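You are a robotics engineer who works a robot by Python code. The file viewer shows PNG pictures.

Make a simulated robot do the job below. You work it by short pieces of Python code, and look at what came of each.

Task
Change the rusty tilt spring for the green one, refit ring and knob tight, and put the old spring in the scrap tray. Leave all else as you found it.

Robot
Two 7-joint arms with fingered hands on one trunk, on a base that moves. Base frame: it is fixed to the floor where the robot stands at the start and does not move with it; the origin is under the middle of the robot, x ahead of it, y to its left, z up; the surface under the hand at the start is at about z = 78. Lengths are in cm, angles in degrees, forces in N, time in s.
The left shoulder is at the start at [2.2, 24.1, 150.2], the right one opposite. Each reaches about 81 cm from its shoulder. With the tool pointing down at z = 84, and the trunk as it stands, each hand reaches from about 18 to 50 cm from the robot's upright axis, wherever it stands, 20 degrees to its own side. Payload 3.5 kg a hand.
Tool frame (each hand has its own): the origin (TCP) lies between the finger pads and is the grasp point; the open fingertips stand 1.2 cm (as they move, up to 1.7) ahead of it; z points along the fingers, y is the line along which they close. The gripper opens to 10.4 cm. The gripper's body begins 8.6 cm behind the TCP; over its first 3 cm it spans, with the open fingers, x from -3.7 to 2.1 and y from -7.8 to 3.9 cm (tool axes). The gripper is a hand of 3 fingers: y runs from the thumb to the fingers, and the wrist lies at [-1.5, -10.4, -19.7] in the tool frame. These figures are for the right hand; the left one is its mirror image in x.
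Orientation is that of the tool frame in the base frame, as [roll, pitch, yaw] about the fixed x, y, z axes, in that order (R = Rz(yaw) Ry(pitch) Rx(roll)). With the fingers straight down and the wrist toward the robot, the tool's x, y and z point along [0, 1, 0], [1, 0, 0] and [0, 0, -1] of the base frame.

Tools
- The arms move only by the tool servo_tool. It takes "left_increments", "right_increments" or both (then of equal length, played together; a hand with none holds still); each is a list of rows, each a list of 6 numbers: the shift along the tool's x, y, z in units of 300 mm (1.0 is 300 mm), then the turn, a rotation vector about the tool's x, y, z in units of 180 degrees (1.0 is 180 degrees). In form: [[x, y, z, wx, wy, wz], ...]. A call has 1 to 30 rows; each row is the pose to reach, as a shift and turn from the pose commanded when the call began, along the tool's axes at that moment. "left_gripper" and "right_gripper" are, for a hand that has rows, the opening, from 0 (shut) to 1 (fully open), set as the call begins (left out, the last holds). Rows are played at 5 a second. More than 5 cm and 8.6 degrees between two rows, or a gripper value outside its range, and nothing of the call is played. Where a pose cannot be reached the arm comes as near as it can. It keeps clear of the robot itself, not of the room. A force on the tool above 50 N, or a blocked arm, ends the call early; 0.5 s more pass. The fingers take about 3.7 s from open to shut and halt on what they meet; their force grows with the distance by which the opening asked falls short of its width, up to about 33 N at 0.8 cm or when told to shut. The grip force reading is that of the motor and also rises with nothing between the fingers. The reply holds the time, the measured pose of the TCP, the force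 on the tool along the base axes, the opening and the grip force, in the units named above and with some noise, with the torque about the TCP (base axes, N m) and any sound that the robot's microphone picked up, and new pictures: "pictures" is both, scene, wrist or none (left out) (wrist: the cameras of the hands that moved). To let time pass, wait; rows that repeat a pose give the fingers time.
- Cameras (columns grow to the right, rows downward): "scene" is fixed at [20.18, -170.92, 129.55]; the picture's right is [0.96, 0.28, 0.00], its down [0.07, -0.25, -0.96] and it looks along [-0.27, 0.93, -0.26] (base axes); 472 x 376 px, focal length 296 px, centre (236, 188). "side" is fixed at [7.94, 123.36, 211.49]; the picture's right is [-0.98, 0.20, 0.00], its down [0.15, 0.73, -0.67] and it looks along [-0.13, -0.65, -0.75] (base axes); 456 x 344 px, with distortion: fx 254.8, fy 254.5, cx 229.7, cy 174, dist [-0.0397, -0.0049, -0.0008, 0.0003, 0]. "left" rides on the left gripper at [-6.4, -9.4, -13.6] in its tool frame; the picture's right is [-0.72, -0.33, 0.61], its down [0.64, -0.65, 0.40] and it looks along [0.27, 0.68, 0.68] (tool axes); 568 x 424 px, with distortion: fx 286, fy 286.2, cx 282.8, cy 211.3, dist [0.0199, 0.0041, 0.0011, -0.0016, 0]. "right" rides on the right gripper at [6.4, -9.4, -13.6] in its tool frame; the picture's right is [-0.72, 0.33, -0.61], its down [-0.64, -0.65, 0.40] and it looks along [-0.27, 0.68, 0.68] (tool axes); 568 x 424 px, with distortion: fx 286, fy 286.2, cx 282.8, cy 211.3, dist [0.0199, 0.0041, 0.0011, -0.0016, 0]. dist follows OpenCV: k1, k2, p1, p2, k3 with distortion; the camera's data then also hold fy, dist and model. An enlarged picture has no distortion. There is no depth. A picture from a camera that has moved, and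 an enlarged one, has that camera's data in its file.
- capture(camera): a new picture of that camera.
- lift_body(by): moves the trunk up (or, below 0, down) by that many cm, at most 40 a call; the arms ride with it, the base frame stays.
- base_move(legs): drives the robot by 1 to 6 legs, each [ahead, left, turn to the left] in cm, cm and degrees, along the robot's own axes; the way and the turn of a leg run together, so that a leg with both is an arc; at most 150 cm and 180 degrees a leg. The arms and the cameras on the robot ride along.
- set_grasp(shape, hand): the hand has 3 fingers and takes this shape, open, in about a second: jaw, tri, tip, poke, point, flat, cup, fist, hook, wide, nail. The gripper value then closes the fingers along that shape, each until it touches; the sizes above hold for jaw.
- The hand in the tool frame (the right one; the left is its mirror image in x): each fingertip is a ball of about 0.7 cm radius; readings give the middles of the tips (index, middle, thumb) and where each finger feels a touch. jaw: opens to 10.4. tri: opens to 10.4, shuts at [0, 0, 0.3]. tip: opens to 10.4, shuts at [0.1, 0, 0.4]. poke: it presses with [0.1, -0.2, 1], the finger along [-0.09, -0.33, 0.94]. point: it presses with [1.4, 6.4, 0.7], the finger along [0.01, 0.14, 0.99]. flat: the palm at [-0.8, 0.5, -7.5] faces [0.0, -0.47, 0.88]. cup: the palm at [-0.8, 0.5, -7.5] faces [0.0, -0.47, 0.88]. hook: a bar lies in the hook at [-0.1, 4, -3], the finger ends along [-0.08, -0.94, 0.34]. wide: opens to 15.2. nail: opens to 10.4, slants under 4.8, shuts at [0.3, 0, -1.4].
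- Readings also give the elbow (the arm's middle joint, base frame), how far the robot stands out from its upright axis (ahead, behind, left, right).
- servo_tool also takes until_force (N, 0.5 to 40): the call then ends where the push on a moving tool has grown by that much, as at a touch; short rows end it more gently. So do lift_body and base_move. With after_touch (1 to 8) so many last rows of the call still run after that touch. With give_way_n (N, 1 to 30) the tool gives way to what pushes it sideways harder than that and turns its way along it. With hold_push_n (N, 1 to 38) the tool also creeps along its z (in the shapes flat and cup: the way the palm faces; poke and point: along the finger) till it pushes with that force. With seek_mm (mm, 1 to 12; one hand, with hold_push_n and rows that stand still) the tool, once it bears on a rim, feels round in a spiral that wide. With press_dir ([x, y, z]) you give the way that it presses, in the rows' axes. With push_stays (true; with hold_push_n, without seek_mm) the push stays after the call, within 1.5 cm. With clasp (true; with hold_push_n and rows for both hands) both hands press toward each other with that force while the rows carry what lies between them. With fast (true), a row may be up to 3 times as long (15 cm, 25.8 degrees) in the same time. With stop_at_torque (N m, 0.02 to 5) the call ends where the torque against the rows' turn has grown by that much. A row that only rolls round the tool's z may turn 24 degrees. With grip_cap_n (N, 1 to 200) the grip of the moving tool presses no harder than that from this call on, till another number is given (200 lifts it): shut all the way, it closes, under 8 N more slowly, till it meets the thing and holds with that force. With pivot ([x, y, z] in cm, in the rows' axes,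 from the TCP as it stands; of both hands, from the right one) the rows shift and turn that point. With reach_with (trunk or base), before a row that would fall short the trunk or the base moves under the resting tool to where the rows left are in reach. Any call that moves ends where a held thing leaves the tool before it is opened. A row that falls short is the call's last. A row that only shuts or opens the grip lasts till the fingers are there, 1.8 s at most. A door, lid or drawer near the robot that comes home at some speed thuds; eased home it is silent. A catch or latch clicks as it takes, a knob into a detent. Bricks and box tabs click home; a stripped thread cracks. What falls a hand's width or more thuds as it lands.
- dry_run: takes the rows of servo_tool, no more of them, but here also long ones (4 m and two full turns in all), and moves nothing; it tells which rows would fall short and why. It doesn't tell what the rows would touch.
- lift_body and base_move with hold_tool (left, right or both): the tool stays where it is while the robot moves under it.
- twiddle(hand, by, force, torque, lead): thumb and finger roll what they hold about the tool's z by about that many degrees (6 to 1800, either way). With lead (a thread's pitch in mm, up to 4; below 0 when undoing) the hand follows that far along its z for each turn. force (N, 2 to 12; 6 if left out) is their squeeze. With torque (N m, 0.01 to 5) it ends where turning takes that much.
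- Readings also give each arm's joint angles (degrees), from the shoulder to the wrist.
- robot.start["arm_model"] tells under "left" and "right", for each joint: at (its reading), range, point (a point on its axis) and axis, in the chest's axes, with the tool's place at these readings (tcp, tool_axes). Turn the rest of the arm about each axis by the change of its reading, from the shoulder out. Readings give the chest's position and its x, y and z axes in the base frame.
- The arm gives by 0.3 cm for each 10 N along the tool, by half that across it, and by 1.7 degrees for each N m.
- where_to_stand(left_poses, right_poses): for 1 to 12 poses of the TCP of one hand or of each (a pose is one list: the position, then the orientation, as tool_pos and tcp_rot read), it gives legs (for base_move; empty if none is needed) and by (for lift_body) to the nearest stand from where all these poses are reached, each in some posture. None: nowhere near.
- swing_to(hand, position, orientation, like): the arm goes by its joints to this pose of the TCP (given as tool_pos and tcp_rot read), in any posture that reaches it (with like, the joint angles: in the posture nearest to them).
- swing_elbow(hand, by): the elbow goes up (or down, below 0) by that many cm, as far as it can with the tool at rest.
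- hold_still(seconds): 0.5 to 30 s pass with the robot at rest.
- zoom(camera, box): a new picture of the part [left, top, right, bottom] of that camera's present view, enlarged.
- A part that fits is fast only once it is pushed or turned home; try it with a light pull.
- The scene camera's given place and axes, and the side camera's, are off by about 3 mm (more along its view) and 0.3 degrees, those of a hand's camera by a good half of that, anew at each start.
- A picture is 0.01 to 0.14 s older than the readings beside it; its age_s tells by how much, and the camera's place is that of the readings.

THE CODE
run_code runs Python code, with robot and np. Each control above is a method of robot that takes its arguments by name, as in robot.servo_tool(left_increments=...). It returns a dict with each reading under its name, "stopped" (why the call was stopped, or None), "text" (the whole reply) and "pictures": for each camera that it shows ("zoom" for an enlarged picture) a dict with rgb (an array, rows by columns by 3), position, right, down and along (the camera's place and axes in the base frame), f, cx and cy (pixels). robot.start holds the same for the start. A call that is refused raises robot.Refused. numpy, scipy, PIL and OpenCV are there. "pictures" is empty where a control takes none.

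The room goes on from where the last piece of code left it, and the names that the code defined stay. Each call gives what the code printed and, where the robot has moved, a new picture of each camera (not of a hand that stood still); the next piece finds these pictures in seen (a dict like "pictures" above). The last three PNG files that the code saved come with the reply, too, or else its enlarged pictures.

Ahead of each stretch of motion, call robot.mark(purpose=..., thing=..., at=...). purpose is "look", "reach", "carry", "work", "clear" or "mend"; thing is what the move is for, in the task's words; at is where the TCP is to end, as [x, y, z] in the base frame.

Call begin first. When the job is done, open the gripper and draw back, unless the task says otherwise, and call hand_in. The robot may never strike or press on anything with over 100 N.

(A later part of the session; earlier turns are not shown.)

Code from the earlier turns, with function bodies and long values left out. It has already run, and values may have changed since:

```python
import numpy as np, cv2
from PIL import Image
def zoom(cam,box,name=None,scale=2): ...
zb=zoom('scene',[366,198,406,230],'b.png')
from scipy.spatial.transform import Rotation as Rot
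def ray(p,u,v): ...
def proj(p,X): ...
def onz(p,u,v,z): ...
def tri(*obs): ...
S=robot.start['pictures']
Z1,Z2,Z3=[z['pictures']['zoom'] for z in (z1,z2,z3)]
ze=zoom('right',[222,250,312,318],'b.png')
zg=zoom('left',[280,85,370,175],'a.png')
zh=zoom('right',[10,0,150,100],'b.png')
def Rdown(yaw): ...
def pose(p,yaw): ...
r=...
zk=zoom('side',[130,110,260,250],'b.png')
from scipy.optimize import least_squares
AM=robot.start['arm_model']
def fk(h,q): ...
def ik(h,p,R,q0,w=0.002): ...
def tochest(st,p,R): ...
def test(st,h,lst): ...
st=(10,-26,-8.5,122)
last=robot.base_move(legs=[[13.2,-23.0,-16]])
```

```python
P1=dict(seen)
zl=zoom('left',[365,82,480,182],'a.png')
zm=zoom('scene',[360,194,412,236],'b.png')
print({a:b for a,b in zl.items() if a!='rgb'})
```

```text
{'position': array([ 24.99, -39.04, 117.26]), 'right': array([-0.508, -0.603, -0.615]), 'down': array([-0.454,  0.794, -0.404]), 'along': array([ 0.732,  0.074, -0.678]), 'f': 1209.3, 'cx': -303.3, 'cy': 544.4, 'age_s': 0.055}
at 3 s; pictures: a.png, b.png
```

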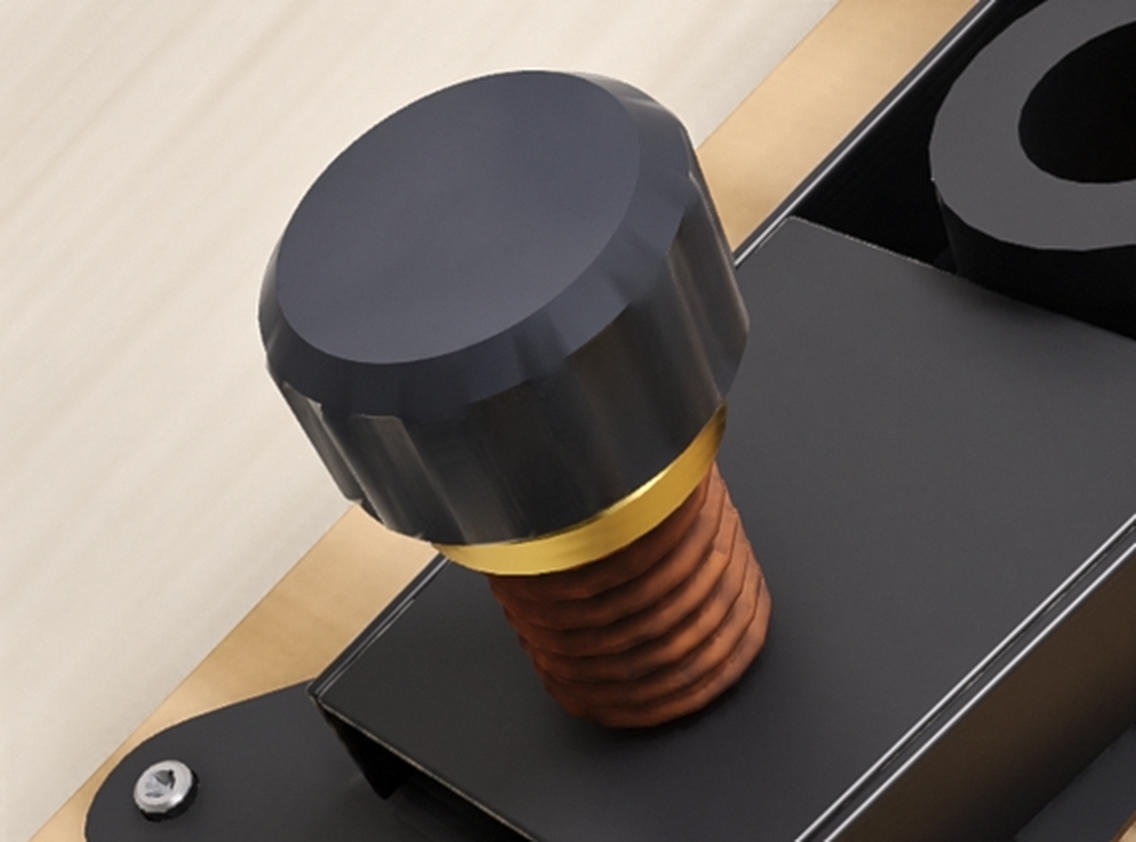

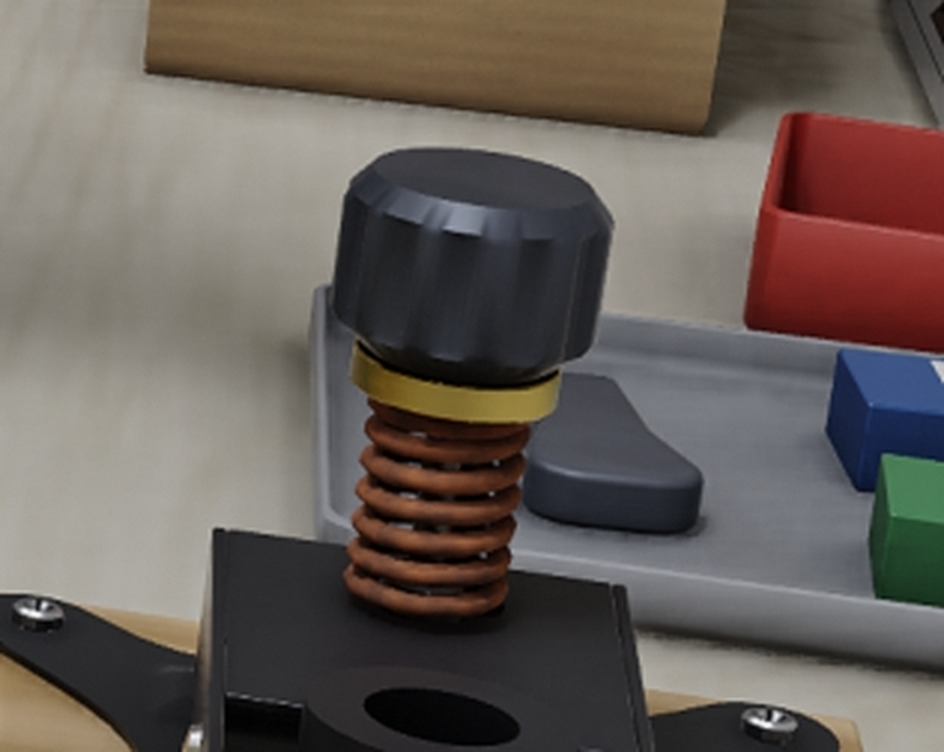

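```python
def fitc(P):
    P=np.array(P)[:,:2]; A=np.c_[2*P,np.ones(len(P))]; s=np.linalg.lstsq(A,(P**2).sum(1),rcond=None)[0]
    r=np.sqrt(s[2]+s[0]**2+s[1]**2); return np.r_[s[:2],r,np.std(np.linalg.norm(P-s[:2],axis=1)-r)]
def cz(p,pts,z,sc=2): return fitc([onz(p,u/sc,v/sc,z) for u,v in pts])
ptsL=[(277,285),(300,205),(380,120),(470,77),(540,71),(610,95),(639,160),(610,245),(540,312),(460,352),(385,363),(310,342)]
ptsR=[(588,320),(605,230),(660,160),(730,140),(810,165),(885,240),(936,370),(640,480),(700,550),(790,583)]
ptsS=[(342,125),(380,103),(450,98),(540,109),(610,138),(630,160),(600,177),(530,181),(440,171),(370,150)]
for z in (93.4,93.7,94.0,94.3):
    print(z,cz(zl,ptsL,z),cz(ze,ptsR,z),cz(zb,ptsS,z))
print('screw',tri((zl,162/2,785/2),(Z2,167,70)),'corner',tri((zl,308/2,688/2),(ze,230/2,124/2)))
def circ(c,r,n=72):
    t=np.linspace(0,2*np.pi,n); return np.c_[c[0]+r*np.cos(t),c[1]+r*np.sin(t),np.full(n,c[2])]
def overlay(p,curves,name,sc=2):
    im=np.ascontiguousarray(np.array(Image.fromarray(p['rgb']).resize((p['rgb'].shape[1]*sc,p['rgb'].shape[0]*sc),Image.LANCZOS)))
    cols=[(255,0,0),(0,255,0),(0,200,255),(255,0,255),(255,255,0),(255,255,255)]
    for i,c in enumerate(curves):
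        for u,v in proj(p,c)*sc: cv2.circle(im,(int(round(u)),int(round(v))),1,cols[i%6],-1)
    Image.fromarray(im).save(name)
c=cz(zb,ptsS,94.0)[:2]; c=onz(zb,485/2,139/2,94.0)[:2]; print(c)
overlay(zb,[circ([*c,94.0],2.05),circ([*c,93.4],2.5),circ([*c,90.9],2.5),circ([*c,90.0],1.9),circ([*c,89.3],1.9),circ([*c,84.8],1.5)],'a.png')
```

```text
93.4 [ 45.058 -53.224   2.152   0.025] [ 45.175 -53.241   2.142   0.017] [ 45.386 -50.419   2.174   0.073]
93.7 [ 44.806 -53.045   2.125   0.025] [ 44.968 -53.077   2.118   0.016] [ 45.177 -51.419   2.156   0.073]
94.0 [ 44.554 -52.867   2.098   0.024] [ 44.761 -52.913   2.094   0.016] [ 44.968 -52.419   2.138   0.072]
94.3 [ 44.301 -52.689   2.07    0.024] [ 44.554 -52.75    2.069   0.016] [ 44.759 -53.419   2.12    0.071]
screw (array([ 53.69, -48.99,  79.63]), [0.01, 0.01]) corner (array([ 50.22, -50.76,  82.65]), [0.01, 0.01])
[ 44.981 -52.424]
at 3 s; pictures: a.png
```

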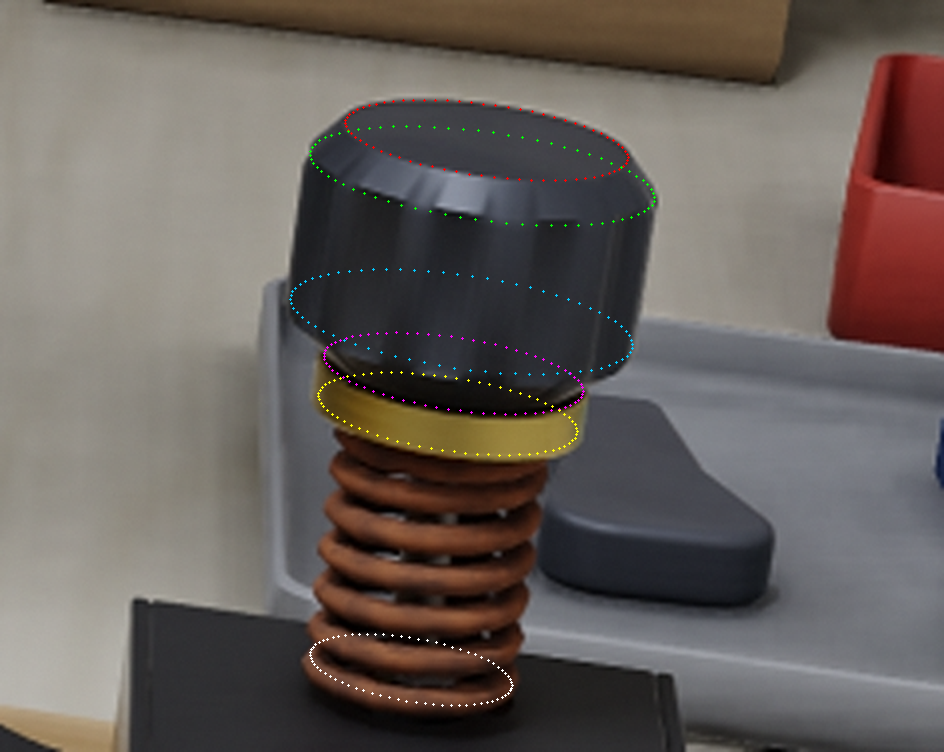

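```python
from scipy.interpolate import CubicSpline, PchipInterpolator
cmd={}
def meas(r,h): return np.array(r[h+'_tool_pos'],float), Rot.from_euler('xyz',r[h+'_tcp_rot'],degrees=True)
def yawof(R): y=R.as_matrix()[:,1]; return float(np.degrees(np.arctan2(y[1],y[0])))
def sync(r,hs=('left','right')):
    for h in hs: cmd[h]=meas(r,h)
sync(last)
def torows(h,poses):
    p0,R0=cmd[h]
    return [[*map(float,R0.inv().apply(np.array(p)-p0)/30),*map(float,(R0.inv()*R).as_rotvec()/np.pi)] for p,R in poses]
def plan(h,wps,v=3.5,w=7.0,n=None,blend=3.0):
    """wps: list of (x,y,z,yaw); polyline with rounded corners, eased ends"""
    p0,R0=cmd[h]; W=np.array([[*p0,yawof(R0)]]+[list(x) for x in wps],float)
    k=v/w; W[:,3]*=k
    pts=[W[0]]
    for i in range(1,len(W)-1):
        a=W[i-1]-W[i]; b=W[i+1]-W[i]; la=np.linalg.norm(a); lb=np.linalg.norm(b)
        A=W[i]+a/la*min(blend,la/2); B=W[i]+b/lb*min(blend,lb/2)
        pts+=[(1-t)**2*A+2*t*(1-t)*W[i]+t*t*B for t in np.linspace(0,1,12)]
    pts.append(W[-1]); pts=np.array(pts); d=np.diff(pts,axis=0)
    s=np.r_[0,np.cumsum(np.maximum(np.linalg.norm(d[:,:3],axis=1),abs(d[:,3]))+1e-9)]
    def prof(n):
        i=np.arange(n); return np.minimum(1,np.minimum((i+1)/2.5,(n-i)/3.5))
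    if n is None:
        n=1
        while s[-1]*prof(n).max()/prof(n).sum()>v: n+=1
    u=np.cumsum(prof(n)); u=u/u[-1]*s[-1]
    Q=np.c_[tuple(np.interp(u,s,pts[:,j]) for j in range(4))]
    return [(q[:3],Rdown(q[3]/k)) for q in Q]
def brief(r,hs=('left','right')):
    print('t',r['time'],'stopped:',r['stopped'], [l for l in r['text'].split('\n') if 'sound' in l.lower() or 'heard' in l.lower()])
    for h in hs:
        print(' ',h,r[h+'_tool_pos'],r[h+'_tcp_rot'],'F',r[h+'_contact_force'],'T',r[h+'_ft_torque'],'w',r[h+'_width'],'g',r[h+'_gripper_force'],'q',r[h+'_joint angles'])
def go(left=None,right=None,lg=None,rg=None,quiet=False,**kw):
    global last
    a={}; n=max(len(x) for x in (left,right) if x); hs=[]
    for h,P,g in (('left',left,lg),('right',right,rg)):
        if P:
            P=list(P)+[P[-1]]*(n-len(P)); a[h+'_increments']=torows(h,P); hs.append((h,P[-1]))
            if g is not None: a[h+'_gripper']=float(np.clip(g/10.4,0,1))
    last=robot.servo_tool(**a,**kw)
    for h,e in hs:
        if last['stopped'] or 'hold_push_n' in kw or 'give_way_n' in kw: cmd[h]=meas(last,h)
        else: cmd[h]=(np.array(e[0],float),e[1])
    if not quiet: brief(last,[h for h,_ in hs])
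    return last
for zc_ in (150,140,129):
    print(zc_); st=(10.14,-24.57,-15.6,zc_)
    test(st,'right',[([44.9,-53,92.3],y) for y in (-15,-45,-75,-105,-135,-105,-60,-15,15,45,75,105,135)])
```

```text
150
right [44.9, -53, 92.3] -15 [  0.   7. -17.  81.  -7. -44.  22.] 0.0 sw 47.8 elbow [  5. -27. -30.]
right [44.9, -53, 92.3] -45 [  1.  -7. -10.  77. -36. -53.  54.] 0.0 sw 49.0 elbow [  5. -20. -30.]
right [44.9, -53, 92.3] -75 [  8. -15.  -7.  65. -52. -68.  84.] 0.0 sw 52.0 elbow [  9. -16. -28.]
right [44.9, -53, 92.3] -105 [ 22. -19.   0.  45. -55. -81. 113.] 0.0 sw 55.8 elbow [ 15. -14. -25.]
right [44.9, -53, 92.3] -135 [ 43. -17.  11.  11. -48. -84. 145.] 0.97 sw 58.3 elbow [ 24. -16. -19.]
right [44.9, -53, 92.3] -105 [ 43. -17.   3.   3. -56. -72. 132.] 1.91 sw 58.1 elbow [ 24. -15. -19.]
right [44.9, -53, 92.3] -60 [ 38. -16.  -9.   3. -63. -49. 108.] 7.13 sw 58.1 elbow [ 22. -15. -21.]
right [44.9, -53, 92.3] -15 [ 37.  -5.  -3.   3. -37.  -9.  39.] 10.21 sw 58.1 elbow [ 22. -21. -22.]
right [44.9, -53, 92.3] 15 [ 40.   4. -45.   3. -72.  27.  94.] 8.64 sw 58.1 elbow [ 23. -24. -22.]
right [44.9, -53, 92.3] 45 [ 43.   6. -50.   3. -73.  48.  75.] 5.39 sw 58.1 elbow [ 24. -25. -21.]
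right [44.9, -53, 92.3] 75 [ 47.   6. -56.   3. -78.  63.  59.] 1.89 sw 58.1 elbow [ 25. -25. -20.]
right [44.9, -53, 92.3] 105 [ 48.   7. -63.  11. -85.  73.  48.] 1.0 sw 58.3 elbow [ 25. -25. -19.]
right [44.9, -53, 92.3] 135 [ 50.   3. -71.  11. -93.  82.  30.] 3.02 sw 58.3 elbow [ 26. -23. -19.]
140
right [44.9, -53, 92.3] -15 [  0.  14. -21. 104.  -2. -65.  26.] 0.0 sw 40.3 elbow [  5. -30. -29.]
right [44.9, -53, 92.3] -45 [  0.   1. -19. 100. -27. -76.  50.] 0.0 sw 41.7 elbow [  5. -23. -30.]
right [44.9, -53, 92.3] -75 [  6. -10. -16.  90. -44. -88.  74.] 0.0 sw 45.2 elbow [  8. -18. -29.]
right [44.9, -53, 92.3] -105 [  16.  -18.   -9.   75.  -51. -100.   98.] 0.0 sw 49.6 elbow [ 12. -15. -27.]
right [44.9, -53, 92.3] -135 [  28.  -21.    3.   57.  -50. -109.  124.] 0.0 sw 53.6 elbow [ 18. -13. -24.]
right [44.9, -53, 92.3] -105 [  16.  -16.  -11.   75.  -49. -101.   99.] 0.0 sw 49.6 elbow [ 13. -15. -27.]
right [44.9, -53, 92.3] -60 [  5.   1. -24.  96. -31. -86.  67.] 0.0 sw 43.2 elbow [  7. -23. -30.]
right [44.9, -53, 92.3] -15 [  5.  23. -31. 104.   1. -65.  37.] 0.0 sw 40.3 elbow [  7. -34. -28.]
right [44.9, -53, 92.3] 15 [ 13.  35. -39. 100.  30. -51.   8.] 0.0 sw 41.7 elbow [ 10. -40. -25.]
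right [44.9, -53, 92.3] 45 [ 20.  37. -40.  90.  63. -53. -38.] 0.0 sw 45.2 elbow [ 13. -41. -23.]
right [44.9, -53, 92.3] 75 [ 30.  31. -42.  75.  78. -70. -75.] 0.0 sw 49.6 elbow [ 17. -38. -22.]
right [44.9, -53, 92.3] 105 [  41.   24.  -48.   57.   81.  -86. -104.] 0.0 sw 53.7 elbow [ 22. -34. -20.]
right [44.9, -53, 92.3] 135 [  50.   14.  -57.   40.   77.  -98. -132.] 0.0 sw 56.4 elbow [ 26. -29. -18.]
129
right [44.9, -53, 92.3] -15 [  9.  20. -24. 121.   5. -87.  30.] 0.0 sw 33.6 elbow [  9. -33. -28.]
right [44.9, -53, 92.3] -45 [  10.    8.  -26.  117.  -19. -100.   50.] 0.0 sw 35.2 elbow [ 10. -27. -29.]
right [44.9, -53, 92.3] -75 [  14.   -2.  -26.  107.  -35. -113.   69.] 0.0 sw 39.3 elbow [ 12. -22. -29.]
right [44.9, -53, 92.3] -105 [  18.  -21.  -10.   92.  -58. -114.   82.] 0.0 sw 44.3 elbow [ 13. -13. -26.]
right [44.9, -53, 92.3] -135 [  28.  -22.    3.   74.  -56. -114.  109.] 5.38 sw 49.8 elbow [ 18. -13. -23.]
right [44.9, -53, 92.3] -105 [  18.  -21.  -10.   92.  -58. -114.   82.] 0.0 sw 44.3 elbow [ 13. -13. -26.]
right [44.9, -53, 92.3] -60 [   8.   -6.  -20.  112.  -36. -101.   51.] 0.0 sw 37.1 elbow [  9. -20. -29.]
right [44.9, -53, 92.3] -15 [  5.  12. -17. 121.   1. -87.  20.] 0.0 sw 33.6 elbow [  8. -29. -29.]
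right [44.9, -53, 92.3] 15 [  9.  22. -15. 117.  30. -81.  -5.] 0.0 sw 35.3 elbow [  9. -35. -28.]
right [44.9, -53, 92.3] 45 [ 16.  26. -15. 106.  53. -83. -35.] 0.0 sw 39.4 elbow [ 12. -37. -26.]
right [44.9, -53, 92.3] 75 [ 26.  25. -20.  92.  67. -94. -64.] 0.0 sw 44.4 elbow [ 17. -36. -24.]
right [44.9, -53, 92.3] 105 [  37.   22.  -28.   78.   73. -107.  -90.] 0.0 sw 48.8 elbow [ 21. -34. -21.]
right [44.9, -53, 92.3] 135 [  49.   20.  -44.   66.   77. -114. -115.] 0.0 sw 51.9 elbow [ 25. -33. -17.]
at 3 s; pictures: none, as the robot has not moved
```

```python
robot.mark(purpose='reach',thing='knob',at=[44.9,-53.0,92.2])
PR=plan('right',[(44.9,-53,108,-70)],n=13)
PL=plan('left',[(52,-16,110,-25)],n=10)
d=robot.dry_run(left_increments=torows('left',PL+[PL[-1]]*3),right_increments=torows('right',PR)); print(d['text'])
```

```text
every row is in reach
left fingertips at the last pose, as now bent (base frame): [[57.0, -18.9, 109.7], [57.8, -17.4, 109.6], [46.7, -13.4, 109.8]]
right fingertips at the last pose, as now bent (base frame): [[47.3, -58.0, 107.6], [45.7, -58.7, 107.5], [42.7, -47.3, 107.7]]
at 3 s; pictures: scene, side
```

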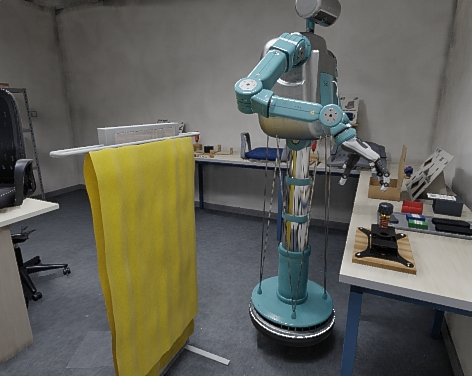

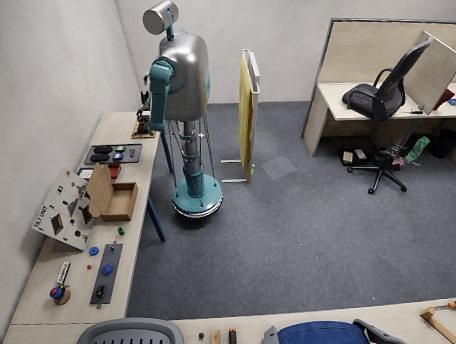

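```python
go(left=PL,right=PR,rg=7.0,lg=5.5)
last=robot.lift_body(by=-10); print(last['text']); sync(last)
```

```text
t 6.0 stopped: None []
  left [51.99, -15.96, 110.05] [179.9, 0.1, 64.8] F [-0.4, 0.2, -0.1] T [0.0, -0.01, -0.03] w 5.48 g 0.0 q [22.2, 49.1, -53.8, 122.0, 16.6, -67.9, 53.9]
  right [44.77, -52.68, 107.85] [179.9, 0.0, 19.8] F [0.1, 0.5, 0.1] T [-0.03, -0.02, 0.0] w 6.89 g 0.0 q [11.0, 1.8, -28.5, 101.1, -30.8, -102.3, 73.9]
time: 7.8
left_tool_pos: [52.12, -15.88, 100.07]
left_tcp_rot: [179.9, 0.1, 64.8]
left_contact_force: [0.3, -1.0, -1.3]
left_ft_torque: [-0.03, -0.01, -0.01]
left_width: 5.48
left_gripper_force: 0.1
left_shape: jaw
left_fingertips: [[-0.53, 3.43, 0.51], [1.13, 3.46, 0.37], [0.06, -3.59, 0.23]]
left_joint angles: [9.7, 40.4, -36.5, 123.3, 14.4, -72.0, 40.4]
left_elbow: [29.73, 13.99, 116.91]
right_tool_pos: [44.59, -52.8, 97.93]
right_tcp_rot: [180.0, -0.1, 19.9]
right_contact_force: [-0.2, 0.2, 0.9]
right_ft_torque: [0.03, 0.03, 0.0]
right_width: 6.89
right_gripper_force: 0.2
right_shape: jaw
right_fingertips: [[0.59, 4.22, 0.41], [-1.13, 4.17, 0.37], [0.06, -4.29, 0.29]]
right_joint angles: [11.0, 2.3, -28.7, 102.7, -30.9, -102.8, 73.7]
right_elbow: [13.69, -50.26, 110.87]
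trunk travel left (down, up): [-49.6, 25.8]
robot x, y, heading: [10.06, -24.68, -15.5]
stands out: [46.1, 24.0, 49.8, 30.4]
chest position: [10.62, -24.52, 140.14]
chest axes: [[0.9627, -0.2696, -0.0235], [0.2696, 0.963, 0.0], [0.0226, -0.0064, 0.9997]]
at 8 s; pictures: scene, right, left, side
```

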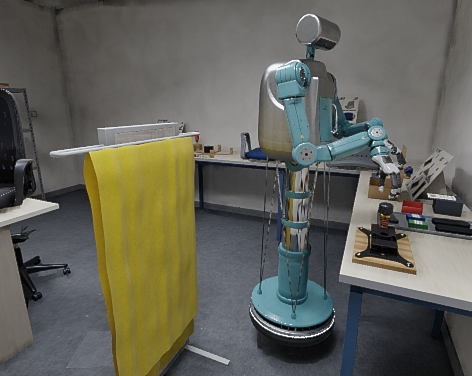

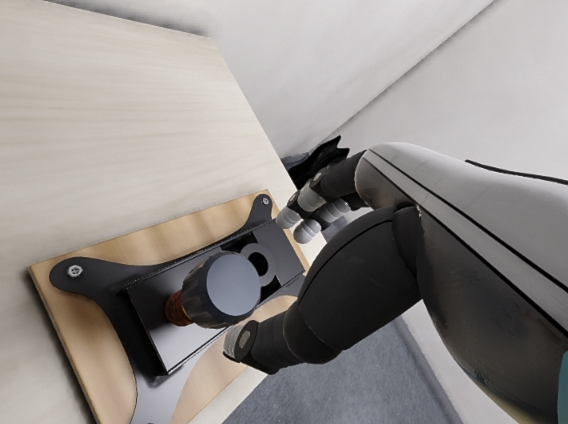

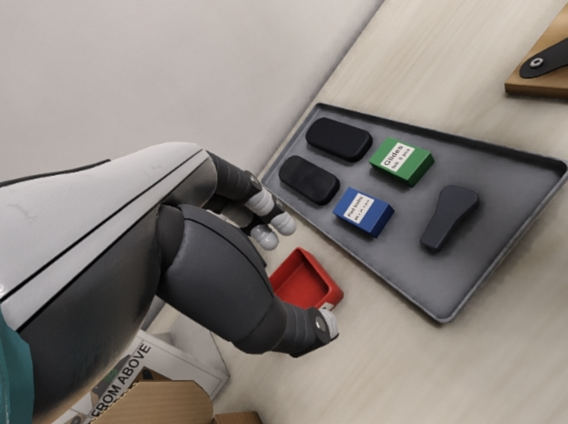

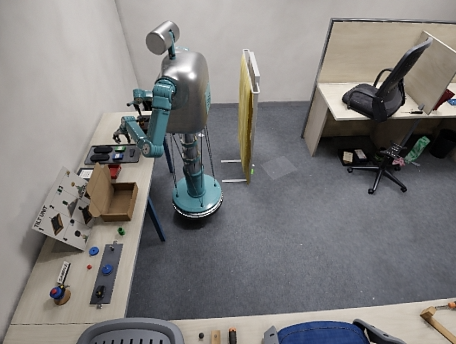

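```python
P2=dict(seen)
from scipy.ndimage import map_coordinates, gaussian_filter
def edgepts(p,c,r,rng=8,n=120,ang=None,thr=3):
    im=gaussian_filter(p['rgb'].astype(float),(1,1,0))
    t=np.radians(np.linspace(*(ang or (0,357)),n))
    mk=lambda r:proj(p,np.c_[c[0]+r*np.cos(t),c[1]+r*np.sin(t),np.full(n,c[2])])
    U=mk(r); T=np.gradient(U,axis=0); N=np.c_[T[:,1],-T[:,0]]; N/=np.linalg.norm(N,axis=1)[:,None]
    s=np.arange(-rng,rng+.01,.25); out=[]
    for u,nn in zip(U,N):
        X=u+s[:,None]*nn
        pr=np.stack([map_coordinates(im[...,k],[X[:,1]-.5,X[:,0]-.5],order=1,mode='nearest') for k in range(3)],1)
        g=gaussian_filter(np.linalg.norm(np.gradient(pr,axis=0),axis=1)*4,2); i=g.argmax()
        if g[i]>thr and 0<i<len(s)-1: out.append(X[i])
    return np.array(out)
def rfit(p,pts,z,tol=0.02):
    P=np.array([onz(p,u,v,z) for u,v in pts]); best=None; rs=np.random.RandomState(0)
    for _ in range(400):
        f=fitc(P[rs.choice(len(P),3,replace=False)]); m=abs(np.linalg.norm(P[:,:2]-f[:2],axis=1)-f[2])<tol
        if best is None or m.sum()>best.sum(): best=m
    return fitc(P[best]),pts[best]
zn=zoom('right',[155,240,275,340],'a.png')
c=[44.9,-53,93.8]
f,pn=rfit(zn,edgepts(zn,c,2.1,rng=14),93.8); print(f,len(pn))
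f2,pe=rfit(ze,edgepts(ze,c,2.1,rng=6),93.8); print(f2,len(pe))
f3,pl=rfit(zl,edgepts(zl,[44.72,-52.99,93.8],2.1,rng=6,thr=1.5),93.8); print(f3,len(pl))
for z in (93.6,93.7,93.8,93.9,94): print(z,cz(zn,pn,z,1),cz(ze,pe,z,1),cz(zl,pl,z,1))
overlay(zn,[circ([*f[:2],93.8],f[2])],'a.png')
```

```text
[ 44.923 -52.744   2.136   0.008] 49
[ 44.901 -53.027   2.115   0.006] 92
[ 44.734 -52.982   2.107   0.006] 107
93.6 [ 44.893 -52.867   2.16    0.009] [ 45.039 -53.136   2.131   0.006] [ 44.902 -53.101   2.125   0.006]
93.7 [ 44.908 -52.806   2.148   0.009] [ 44.97  -53.081   2.123   0.006] [ 44.818 -53.042   2.116   0.006]
93.8 [ 44.923 -52.744   2.136   0.008] [ 44.901 -53.027   2.115   0.006] [ 44.734 -52.982   2.107   0.006]
93.9 [ 44.937 -52.682   2.124   0.008] [ 44.832 -52.972   2.107   0.006] [ 44.65  -52.923   2.098   0.006]
94 [ 44.952 -52.621   2.112   0.008] [ 44.763 -52.918   2.099   0.006] [ 44.566 -52.863   2.089   0.006]
at 8 s; pictures: a.png
```

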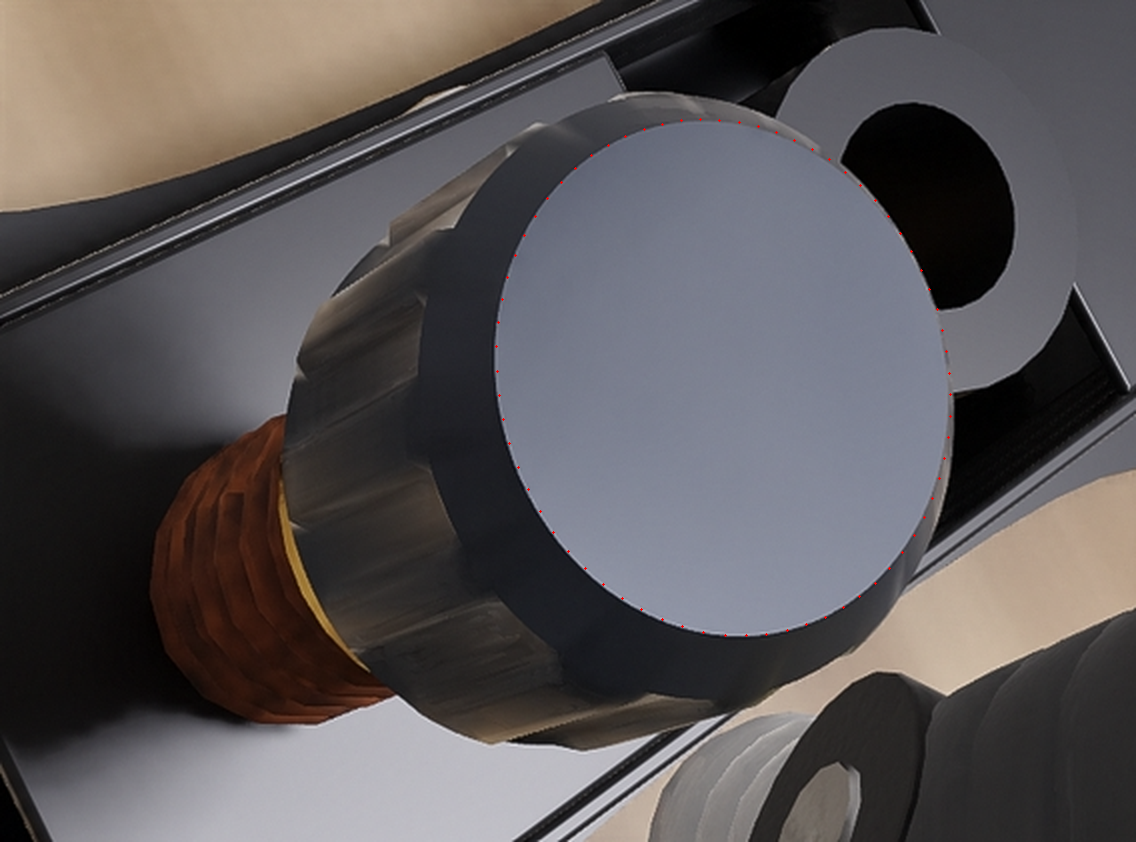

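```python
C=np.array([44.87,-52.9]); OFF={'right':np.array([-0.1,0,0]),'left':np.array([0.1,0,0])}
def at(h,c,z,yaw):
    p=np.array([c[0],c[1],z])-Rdown(yaw).apply(OFF[h]); return (*p,yaw)
def hold(h,n): return [cmd[h]]*n
go(right=plan('right',[at('right',C,92.2,-70)],v=2.5))
print(cmd['right'][0])
go(right=hold('right',3),rg=4.3,grip_cap_n=25)
print(last['text'])
```

```text
t 9.1 stopped: None []
  right [45.14, -52.85, 92.05] [180.0, 0.0, 19.9] F [-0.4, -0.5, -0.4] T [0.01, -0.01, 0.0] w 6.89 g 0.1 q [9.7, 1.7, -28.5, 91.8, -31.2, -92.5, 79.6]
[ 44.964 -52.866  92.2  ]
t 10.9 stopped: None []
  right [45.16, -52.82, 92.07] [180.0, 0.0, 19.9] F [0.8, 1.5, -0.5] T [0.0, -0.01, 0.0] w 4.54 g 5.4 q [9.7, 1.7, -28.5, 91.8, -31.3, -92.5, 79.6]
time: 10.9
left_tool_pos: [51.98, -15.92, 100.02]
left_tcp_rot: [179.9, 0.1, 64.8]
left_contact_force: [0.3, -0.6, 0.1]
left_mean force: [0.03, -0.19, -0.17]
left_ft_torque: [0.0, -0.02, 0.01]
left_width: 5.48
left_gripper_force: 0.0
left_shape: jaw
left_fingertips: [[-0.53, 3.43, 0.51], [1.13, 3.46, 0.37], [0.06, -3.59, 0.23]]
left_joint angles: [9.6, 40.4, -36.6, 123.2, 14.4, -72.0, 40.4]
left_elbow: [29.73, 13.99, 116.91]
right_tool_pos: [45.16, -52.82, 92.07]
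right_tcp_rot: [180.0, 0.0, 19.9]
right_contact_force: [0.8, 1.5, -0.5]
right_mean force: [-0.17, 1.4, 0.34]
right_ft_torque: [0.0, -0.01, 0.0]
right_width: 4.54
right_gripper_force: 5.4
right_shape: jaw
right_fingertips: [[0.61, 2.93, 0.48], [-1.1, 3.14, 0.4], [0.16, -3.09, 0.33]]
right_touch: [[0.52, 2.39, 0.41], [-0.86, 2.42, 0.45], [-0.05, -2.51, 0.35]]
right_joint angles: [9.7, 1.7, -28.5, 91.8, -31.3, -92.5, 79.6]
right_elbow: [12.84, -49.54, 110.88]
right joints allow a turn about the tool's z of: [20.0, -260.0]
trunk travel left (down, up): [-49.6, 25.8]
robot x, y, heading: [10.06, -24.68, -15.5]
stands out: [46.2, 24.0, 49.8, 30.3]
chest position: [10.66, -24.5, 140.13]
chest axes: [[0.9627, -0.2696, -0.0237], [0.2696, 0.963, -0.0002], [0.0229, -0.0062, 0.9997]]
at 11 s; pictures: scene, right, side
```

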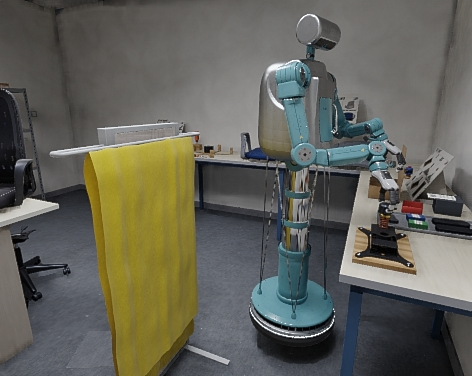

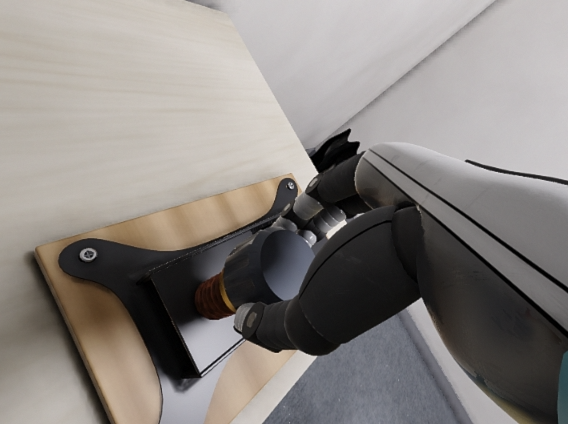

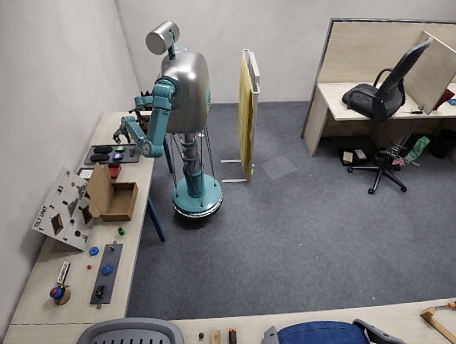

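```python
cmd['right']=(np.array([45.15,-52.84,92.06]),Rdown(-70.1)); cmd['left']=(np.array([51.98,-15.92,100.02]),meas(last,'left')[1])
KB=[205,205,335,325]
def knobtop(z,c=None,name=None):
    p=zoom('right',KB); c=C if c is None else c
    f,pp=rfit(p,edgepts(p,[*c,z],2.115,rng=14,thr=1.2),z)
    if name: overlay(p,[circ([*f[:2],z],f[2])],name)
    P,R=meas(last,'right')
    print('knob top',f,len(pp),'in tool',R.inv().apply(np.r_[f[:2],z]-P)); return f,p,pp
k0=knobtop(93.8,name='a.png')
B0=zoom('scene',[345,195,425,280])
OFF['right']=np.array([-0.3,0,0]); C1=(cmd['right'][0]+cmd['right'][1].apply(OFF['right']))[:2]; print(C1)
def turn(h,c,z0,y0,y1,pitch,w=18,n=None):
    def prof(n):
        i=np.arange(n); return np.minimum(1,np.minimum((i+1)/2.,(n-i)/2.))
    if n is None:
        n=1
        while abs(y1-y0)*prof(n).max()/prof(n).sum()>w: n+=1
    u=np.cumsum(prof(n)); u/=u[-1]; out=[]
    for t in u:
        y=y0+(y1-y0)*t; a=at(h,c,z0+pitch*(y-y0)/360,y); out.append((np.array(a[:3]),Rdown(y)))
    return out
robot.mark(purpose='work',thing='knob',at=[44.9,-52.9,92.2])
go(right=hold('right',1),rg=3.7)
go(right=turn('right',C1,92.06,-70.1,-64,0.15,n=3),stop_at_torque=1.2)
print(last['right_fingertips'])
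```

```text
knob top [ 44.98  -52.745   2.132   0.005] 67 in tool [-0.144 -0.132 -1.73 ]
[ 44.868 -52.942]
t 11.8 stopped: None []
  right [45.16, -52.8, 92.16] [180.0, 0.0, 19.9] F [1.6, 2.8, 0.8] T [0.02, -0.02, -0.02] w 3.98 g 17.1 q [9.7, 1.6, -28.5, 91.8, -31.2, -92.5, 79.6]
t 12.9 stopped: None []
  right [45.16, -52.8, 92.17] [-180.0, 0.0, 26.3] F [2.9, 1.4, 0.4] T [0.02, -0.01, -0.03] w 4.16 g 19.9 q [11.0, 7.7, -34.0, 94.2, -24.9, -91.9, 79.5]
[[0.57, 2.8, 0.43], [-1.06, 2.8, 0.42], [0.15, -2.87, 0.27]]
at 13 s; pictures: scene, right, side, a.png
```

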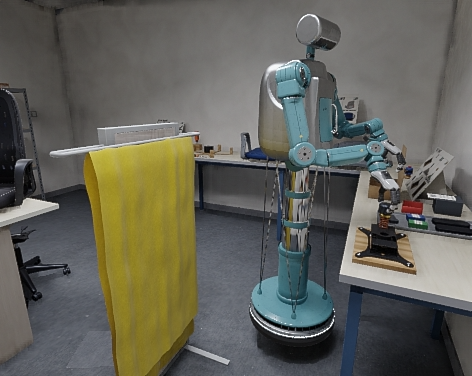

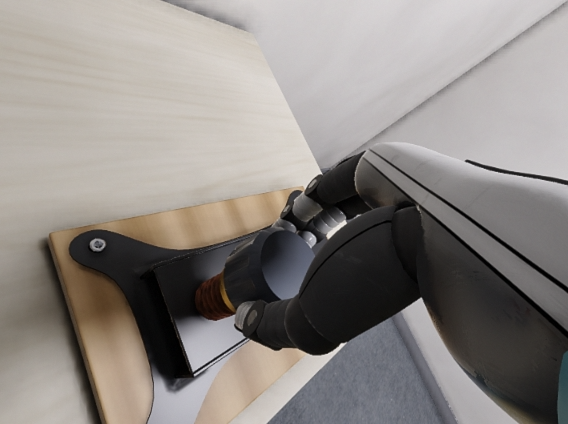

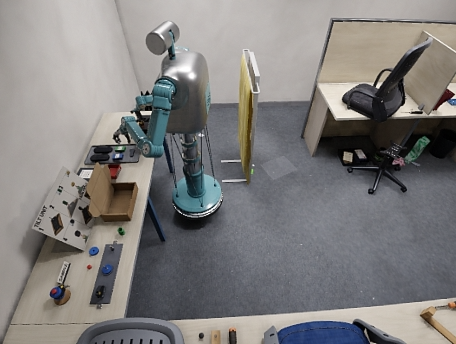

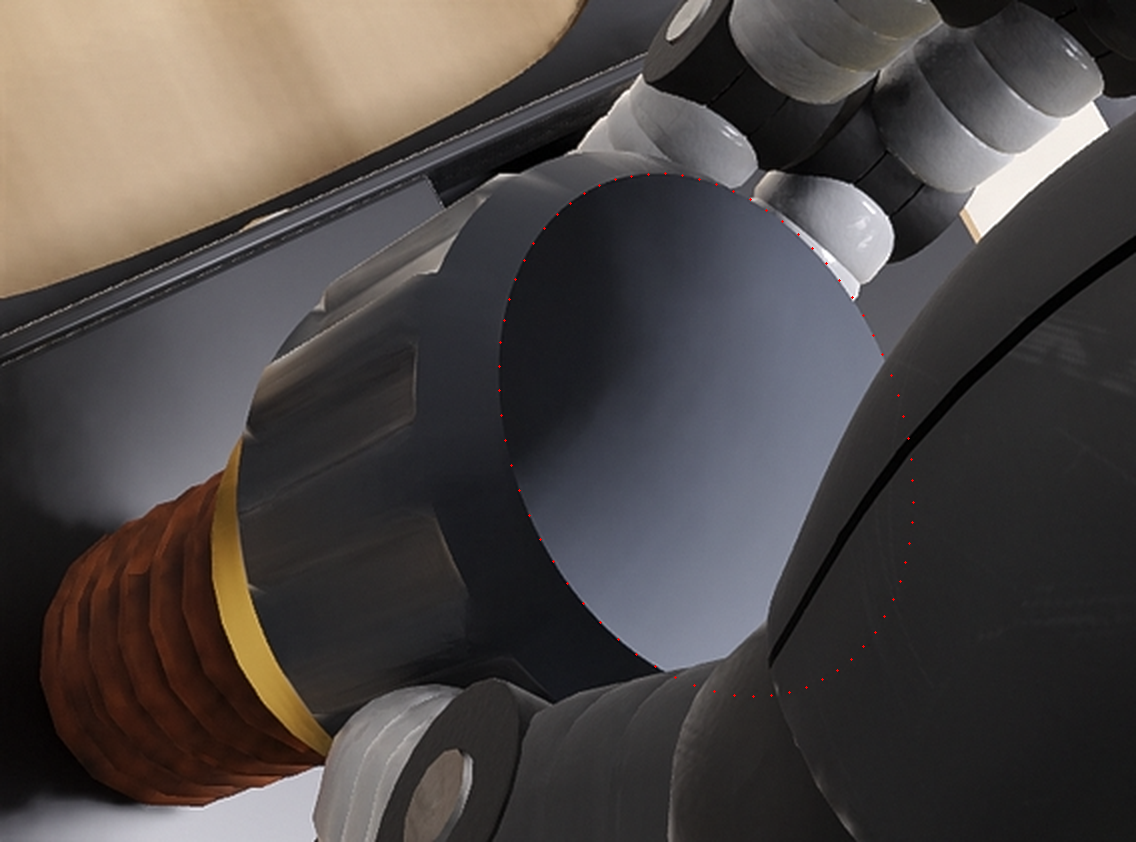

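```python
k1=knobtop(93.8,name='a.png')
B1=zoom('scene',[345,195,425,280])
s1=zoom('scene',[366,198,406,230])
Image.fromarray(np.vstack([np.hstack([B1['rgb'],np.clip(abs(B1['rgb'].astype(int)-B0['rgb'])*4,0,255).astype('uint8')]),np.hstack([zb['rgb'],s1['rgb']])])).save('b.png')
print(last['text'])
```

```text
knob top [ 44.96  -52.78    2.113   0.006] 63 in tool [-0.17  -0.107 -1.63 ]
time: 12.9
left_tool_pos: [51.99, -15.91, 100.02]
left_tcp_rot: [179.9, 0.1, 64.8]
left_contact_force: [-0.4, -0.3, -0.4]
left_ft_torque: [0.0, 0.0, -0.04]
left_width: 5.48
left_gripper_force: 0.0
left_shape: jaw
left_fingertips: [[-0.53, 3.43, 0.51], [1.13, 3.46, 0.37], [0.06, -3.59, 0.23]]
left_joint angles: [9.7, 40.4, -36.6, 123.3, 14.4, -72.0, 40.4]
left_elbow: [29.73, 13.99, 116.91]
right_tool_pos: [45.16, -52.8, 92.17]
right_tcp_rot: [-180.0, 0.0, 26.3]
right_contact_force: [2.9, 1.4, 0.4]
right_ft_torque: [0.02, -0.01, -0.03]
right_width: 4.16
right_gripper_force: 19.9
right_shape: jaw
right_fingertips: [[0.57, 2.8, 0.43], [-1.06, 2.8, 0.42], [0.15, -2.87, 0.27]]
right_touch: [[0.48, 2.42, 0.39], [-0.98, 2.43, 0.4], [0.05, -2.51, 0.27]]
right_joint angles: [11.0, 7.7, -34.0, 94.2, -24.9, -91.9, 79.5]
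right_elbow: [12.3, -52.64, 110.96]
right joints allow a turn about the tool's z of: [40.0, -260.0]
trunk travel left (down, up): [-49.6, 25.8]
robot x, y, heading: [10.06, -24.68, -15.5]
stands out: [46.4, 24.0, 49.8, 33.1]
chest position: [10.67, -24.49, 140.1]
chest axes: [[0.9627, -0.2695, -0.0239], [0.2696, 0.963, -0.0003], [0.0231, -0.0062, 0.9997]]
at 13 s; pictures: a.png, b.png
```

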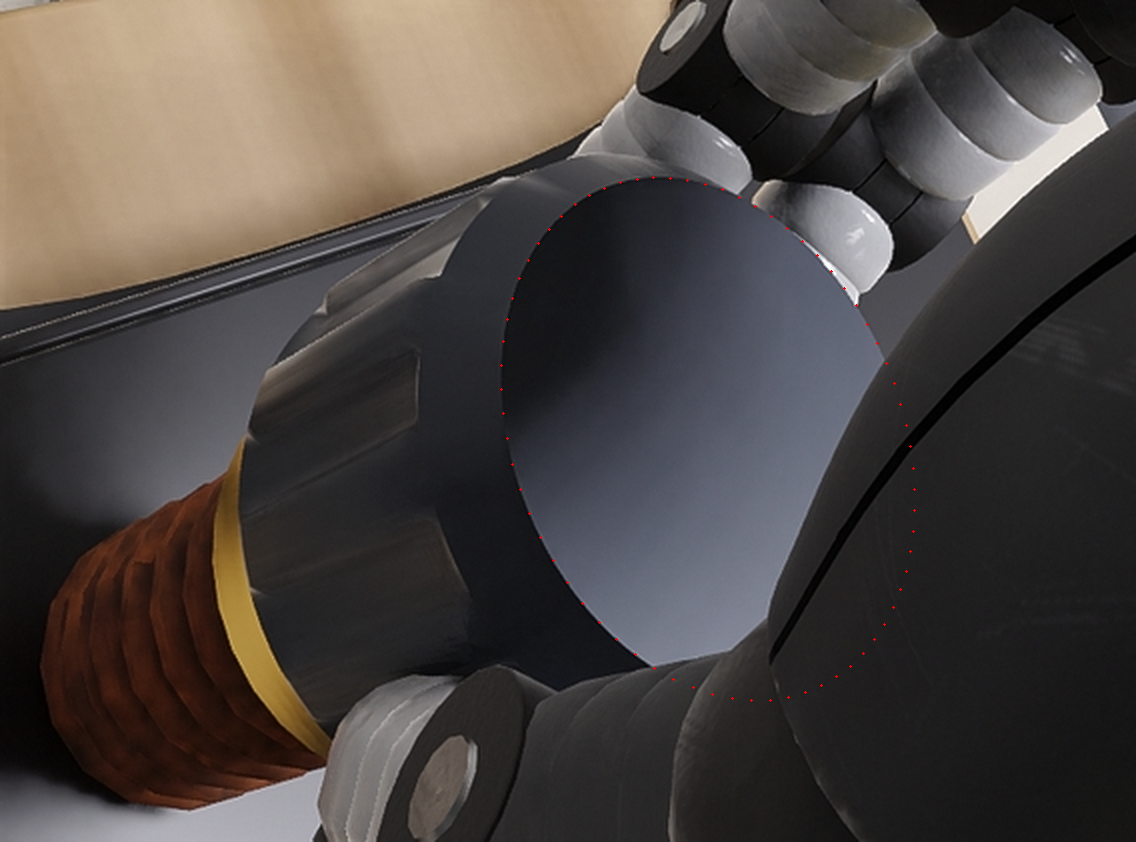

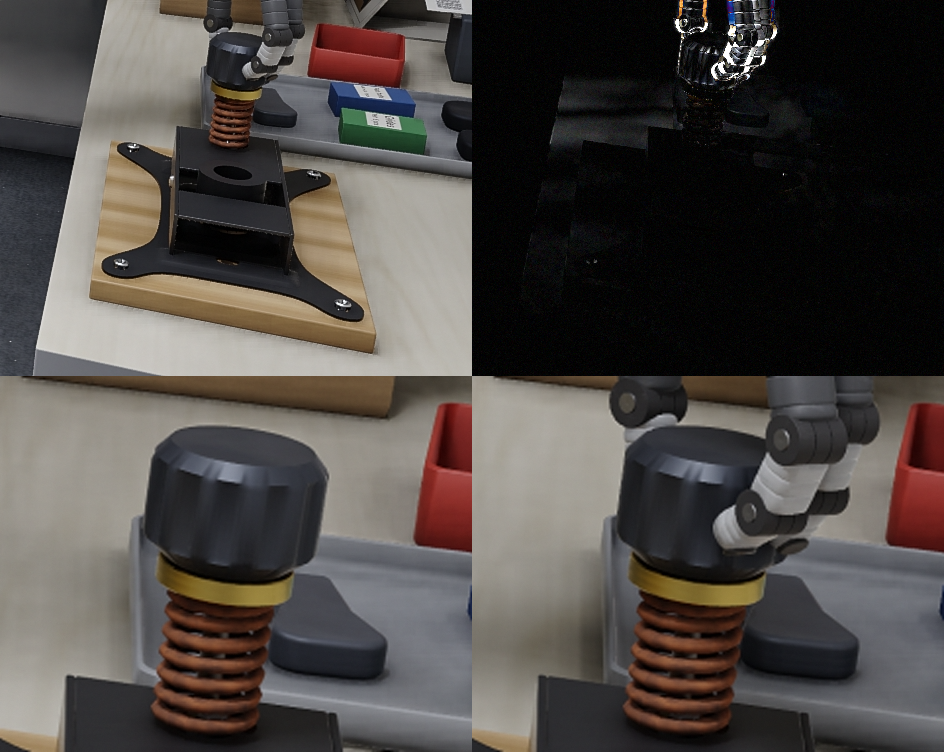

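```python
cmd['right']=(np.array([45.14,-52.82,92.14]),Rdown(-63.8))
OFF['right']=np.array([-0.22,-0.07,0]); C1=(cmd['right'][0]+cmd['right'][1].apply(OFF['right']))[:2]; print(C1)
T=turn('right',C1,92.14,-63.8,110,0.2,w=18)
d=robot.dry_run(right_increments=torows('right',T)); print(d['text'])
if 'every row is in reach' in d['text']:
    try:
        go(right=T,stop_at_torque=0.8)
    except robot.Refused as e: print('refused',e)
```

```text
[ 44.912 -52.854]
every row is in reach
right fingertips at the last pose, as now bent (base frame): [[43.1, -50.5, 91.9], [44.7, -49.9, 91.9], [45.5, -55.7, 92.0]]
t 15.6 stopped: None []
  right [44.7, -52.98, 92.21] [180.0, 0.1, -159.8] F [3.5, -1.5, -3.7] T [-0.01, -0.02, -0.06] w 4.1 g 16.3 q [50.9, 27.6, -70.3, 56.6, 97.8, -78.8, -108.3]
at 16 s; pictures: scene, right, side
```

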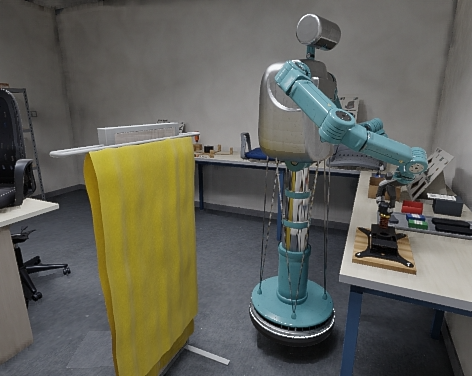

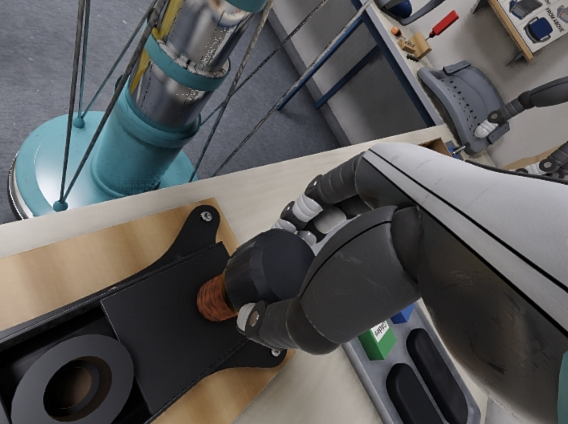

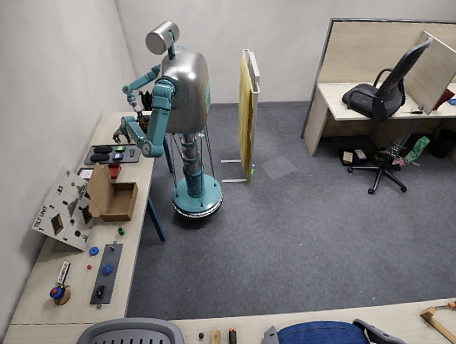

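```python
k2=knobtop(93.88,name='a.png')
SB=[366,198,406,230]
s2=zoom('scene',SB)
def side(*ims,name='b.png',sc=1.5):
    im=Image.fromarray(np.hstack([i['rgb'] for i in ims])); im.resize((int(im.width*sc),int(im.height*sc)),Image.LANCZOS).save(name)
side(zb,s2)
print(last['right_fingertips'],last['right_touch'], last['chest position'])
print(proj(zb,[[44.98,-52.42,94],[44.98,-52.42,95]]))
def topedge(p,cols=(215,245),rows=(15,60)):
    g=p['rgb'].astype(float).mean(2); out=[]
    for c_ in range(*cols):
        pr=gaussian_filter(g[:,c_],1); d=-np.gradient(pr)[rows[0]:rows[1]]; i=d.argmax()
        if 0<i<len(d)-1: out.append(rows[0]+i+0.5*(d[i-1]-d[i+1])/(d[i-1]-2*d[i]+d[i+1]))
    return np.array(out)
print(topedge(zb,(180,300))[::8],topedge(s2,(180,300))[::8])
```

```text
knob top [ 45.342 -53.012   2.119   0.003] 34 in tool [-0.594 -0.252 -1.669]
[[0.57, 2.8, 0.43], [-1.06, 2.88, 0.39], [-0.06, -2.96, 0.22]] [[0.3, 2.45, 0.42], [-1.02, 2.45, 0.44], [-0.15, -2.44, 0.27]] [10.72, -24.66, 140.35]
[[242.602  69.602]
 [246.779  40.123]]
[52.479 50.629 49.931 49.315 49.13  49.42  50.138 50.474 51.657 52.49
 54.238 55.882 57.685 28.745] [46.679 32.594 34.724 34.604 33.177 28.915 48.159 48.558 49.712 50.573
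 52.272 53.964 53.673 40.129 43.936]
at 16 s; pictures: a.png, b.png
```

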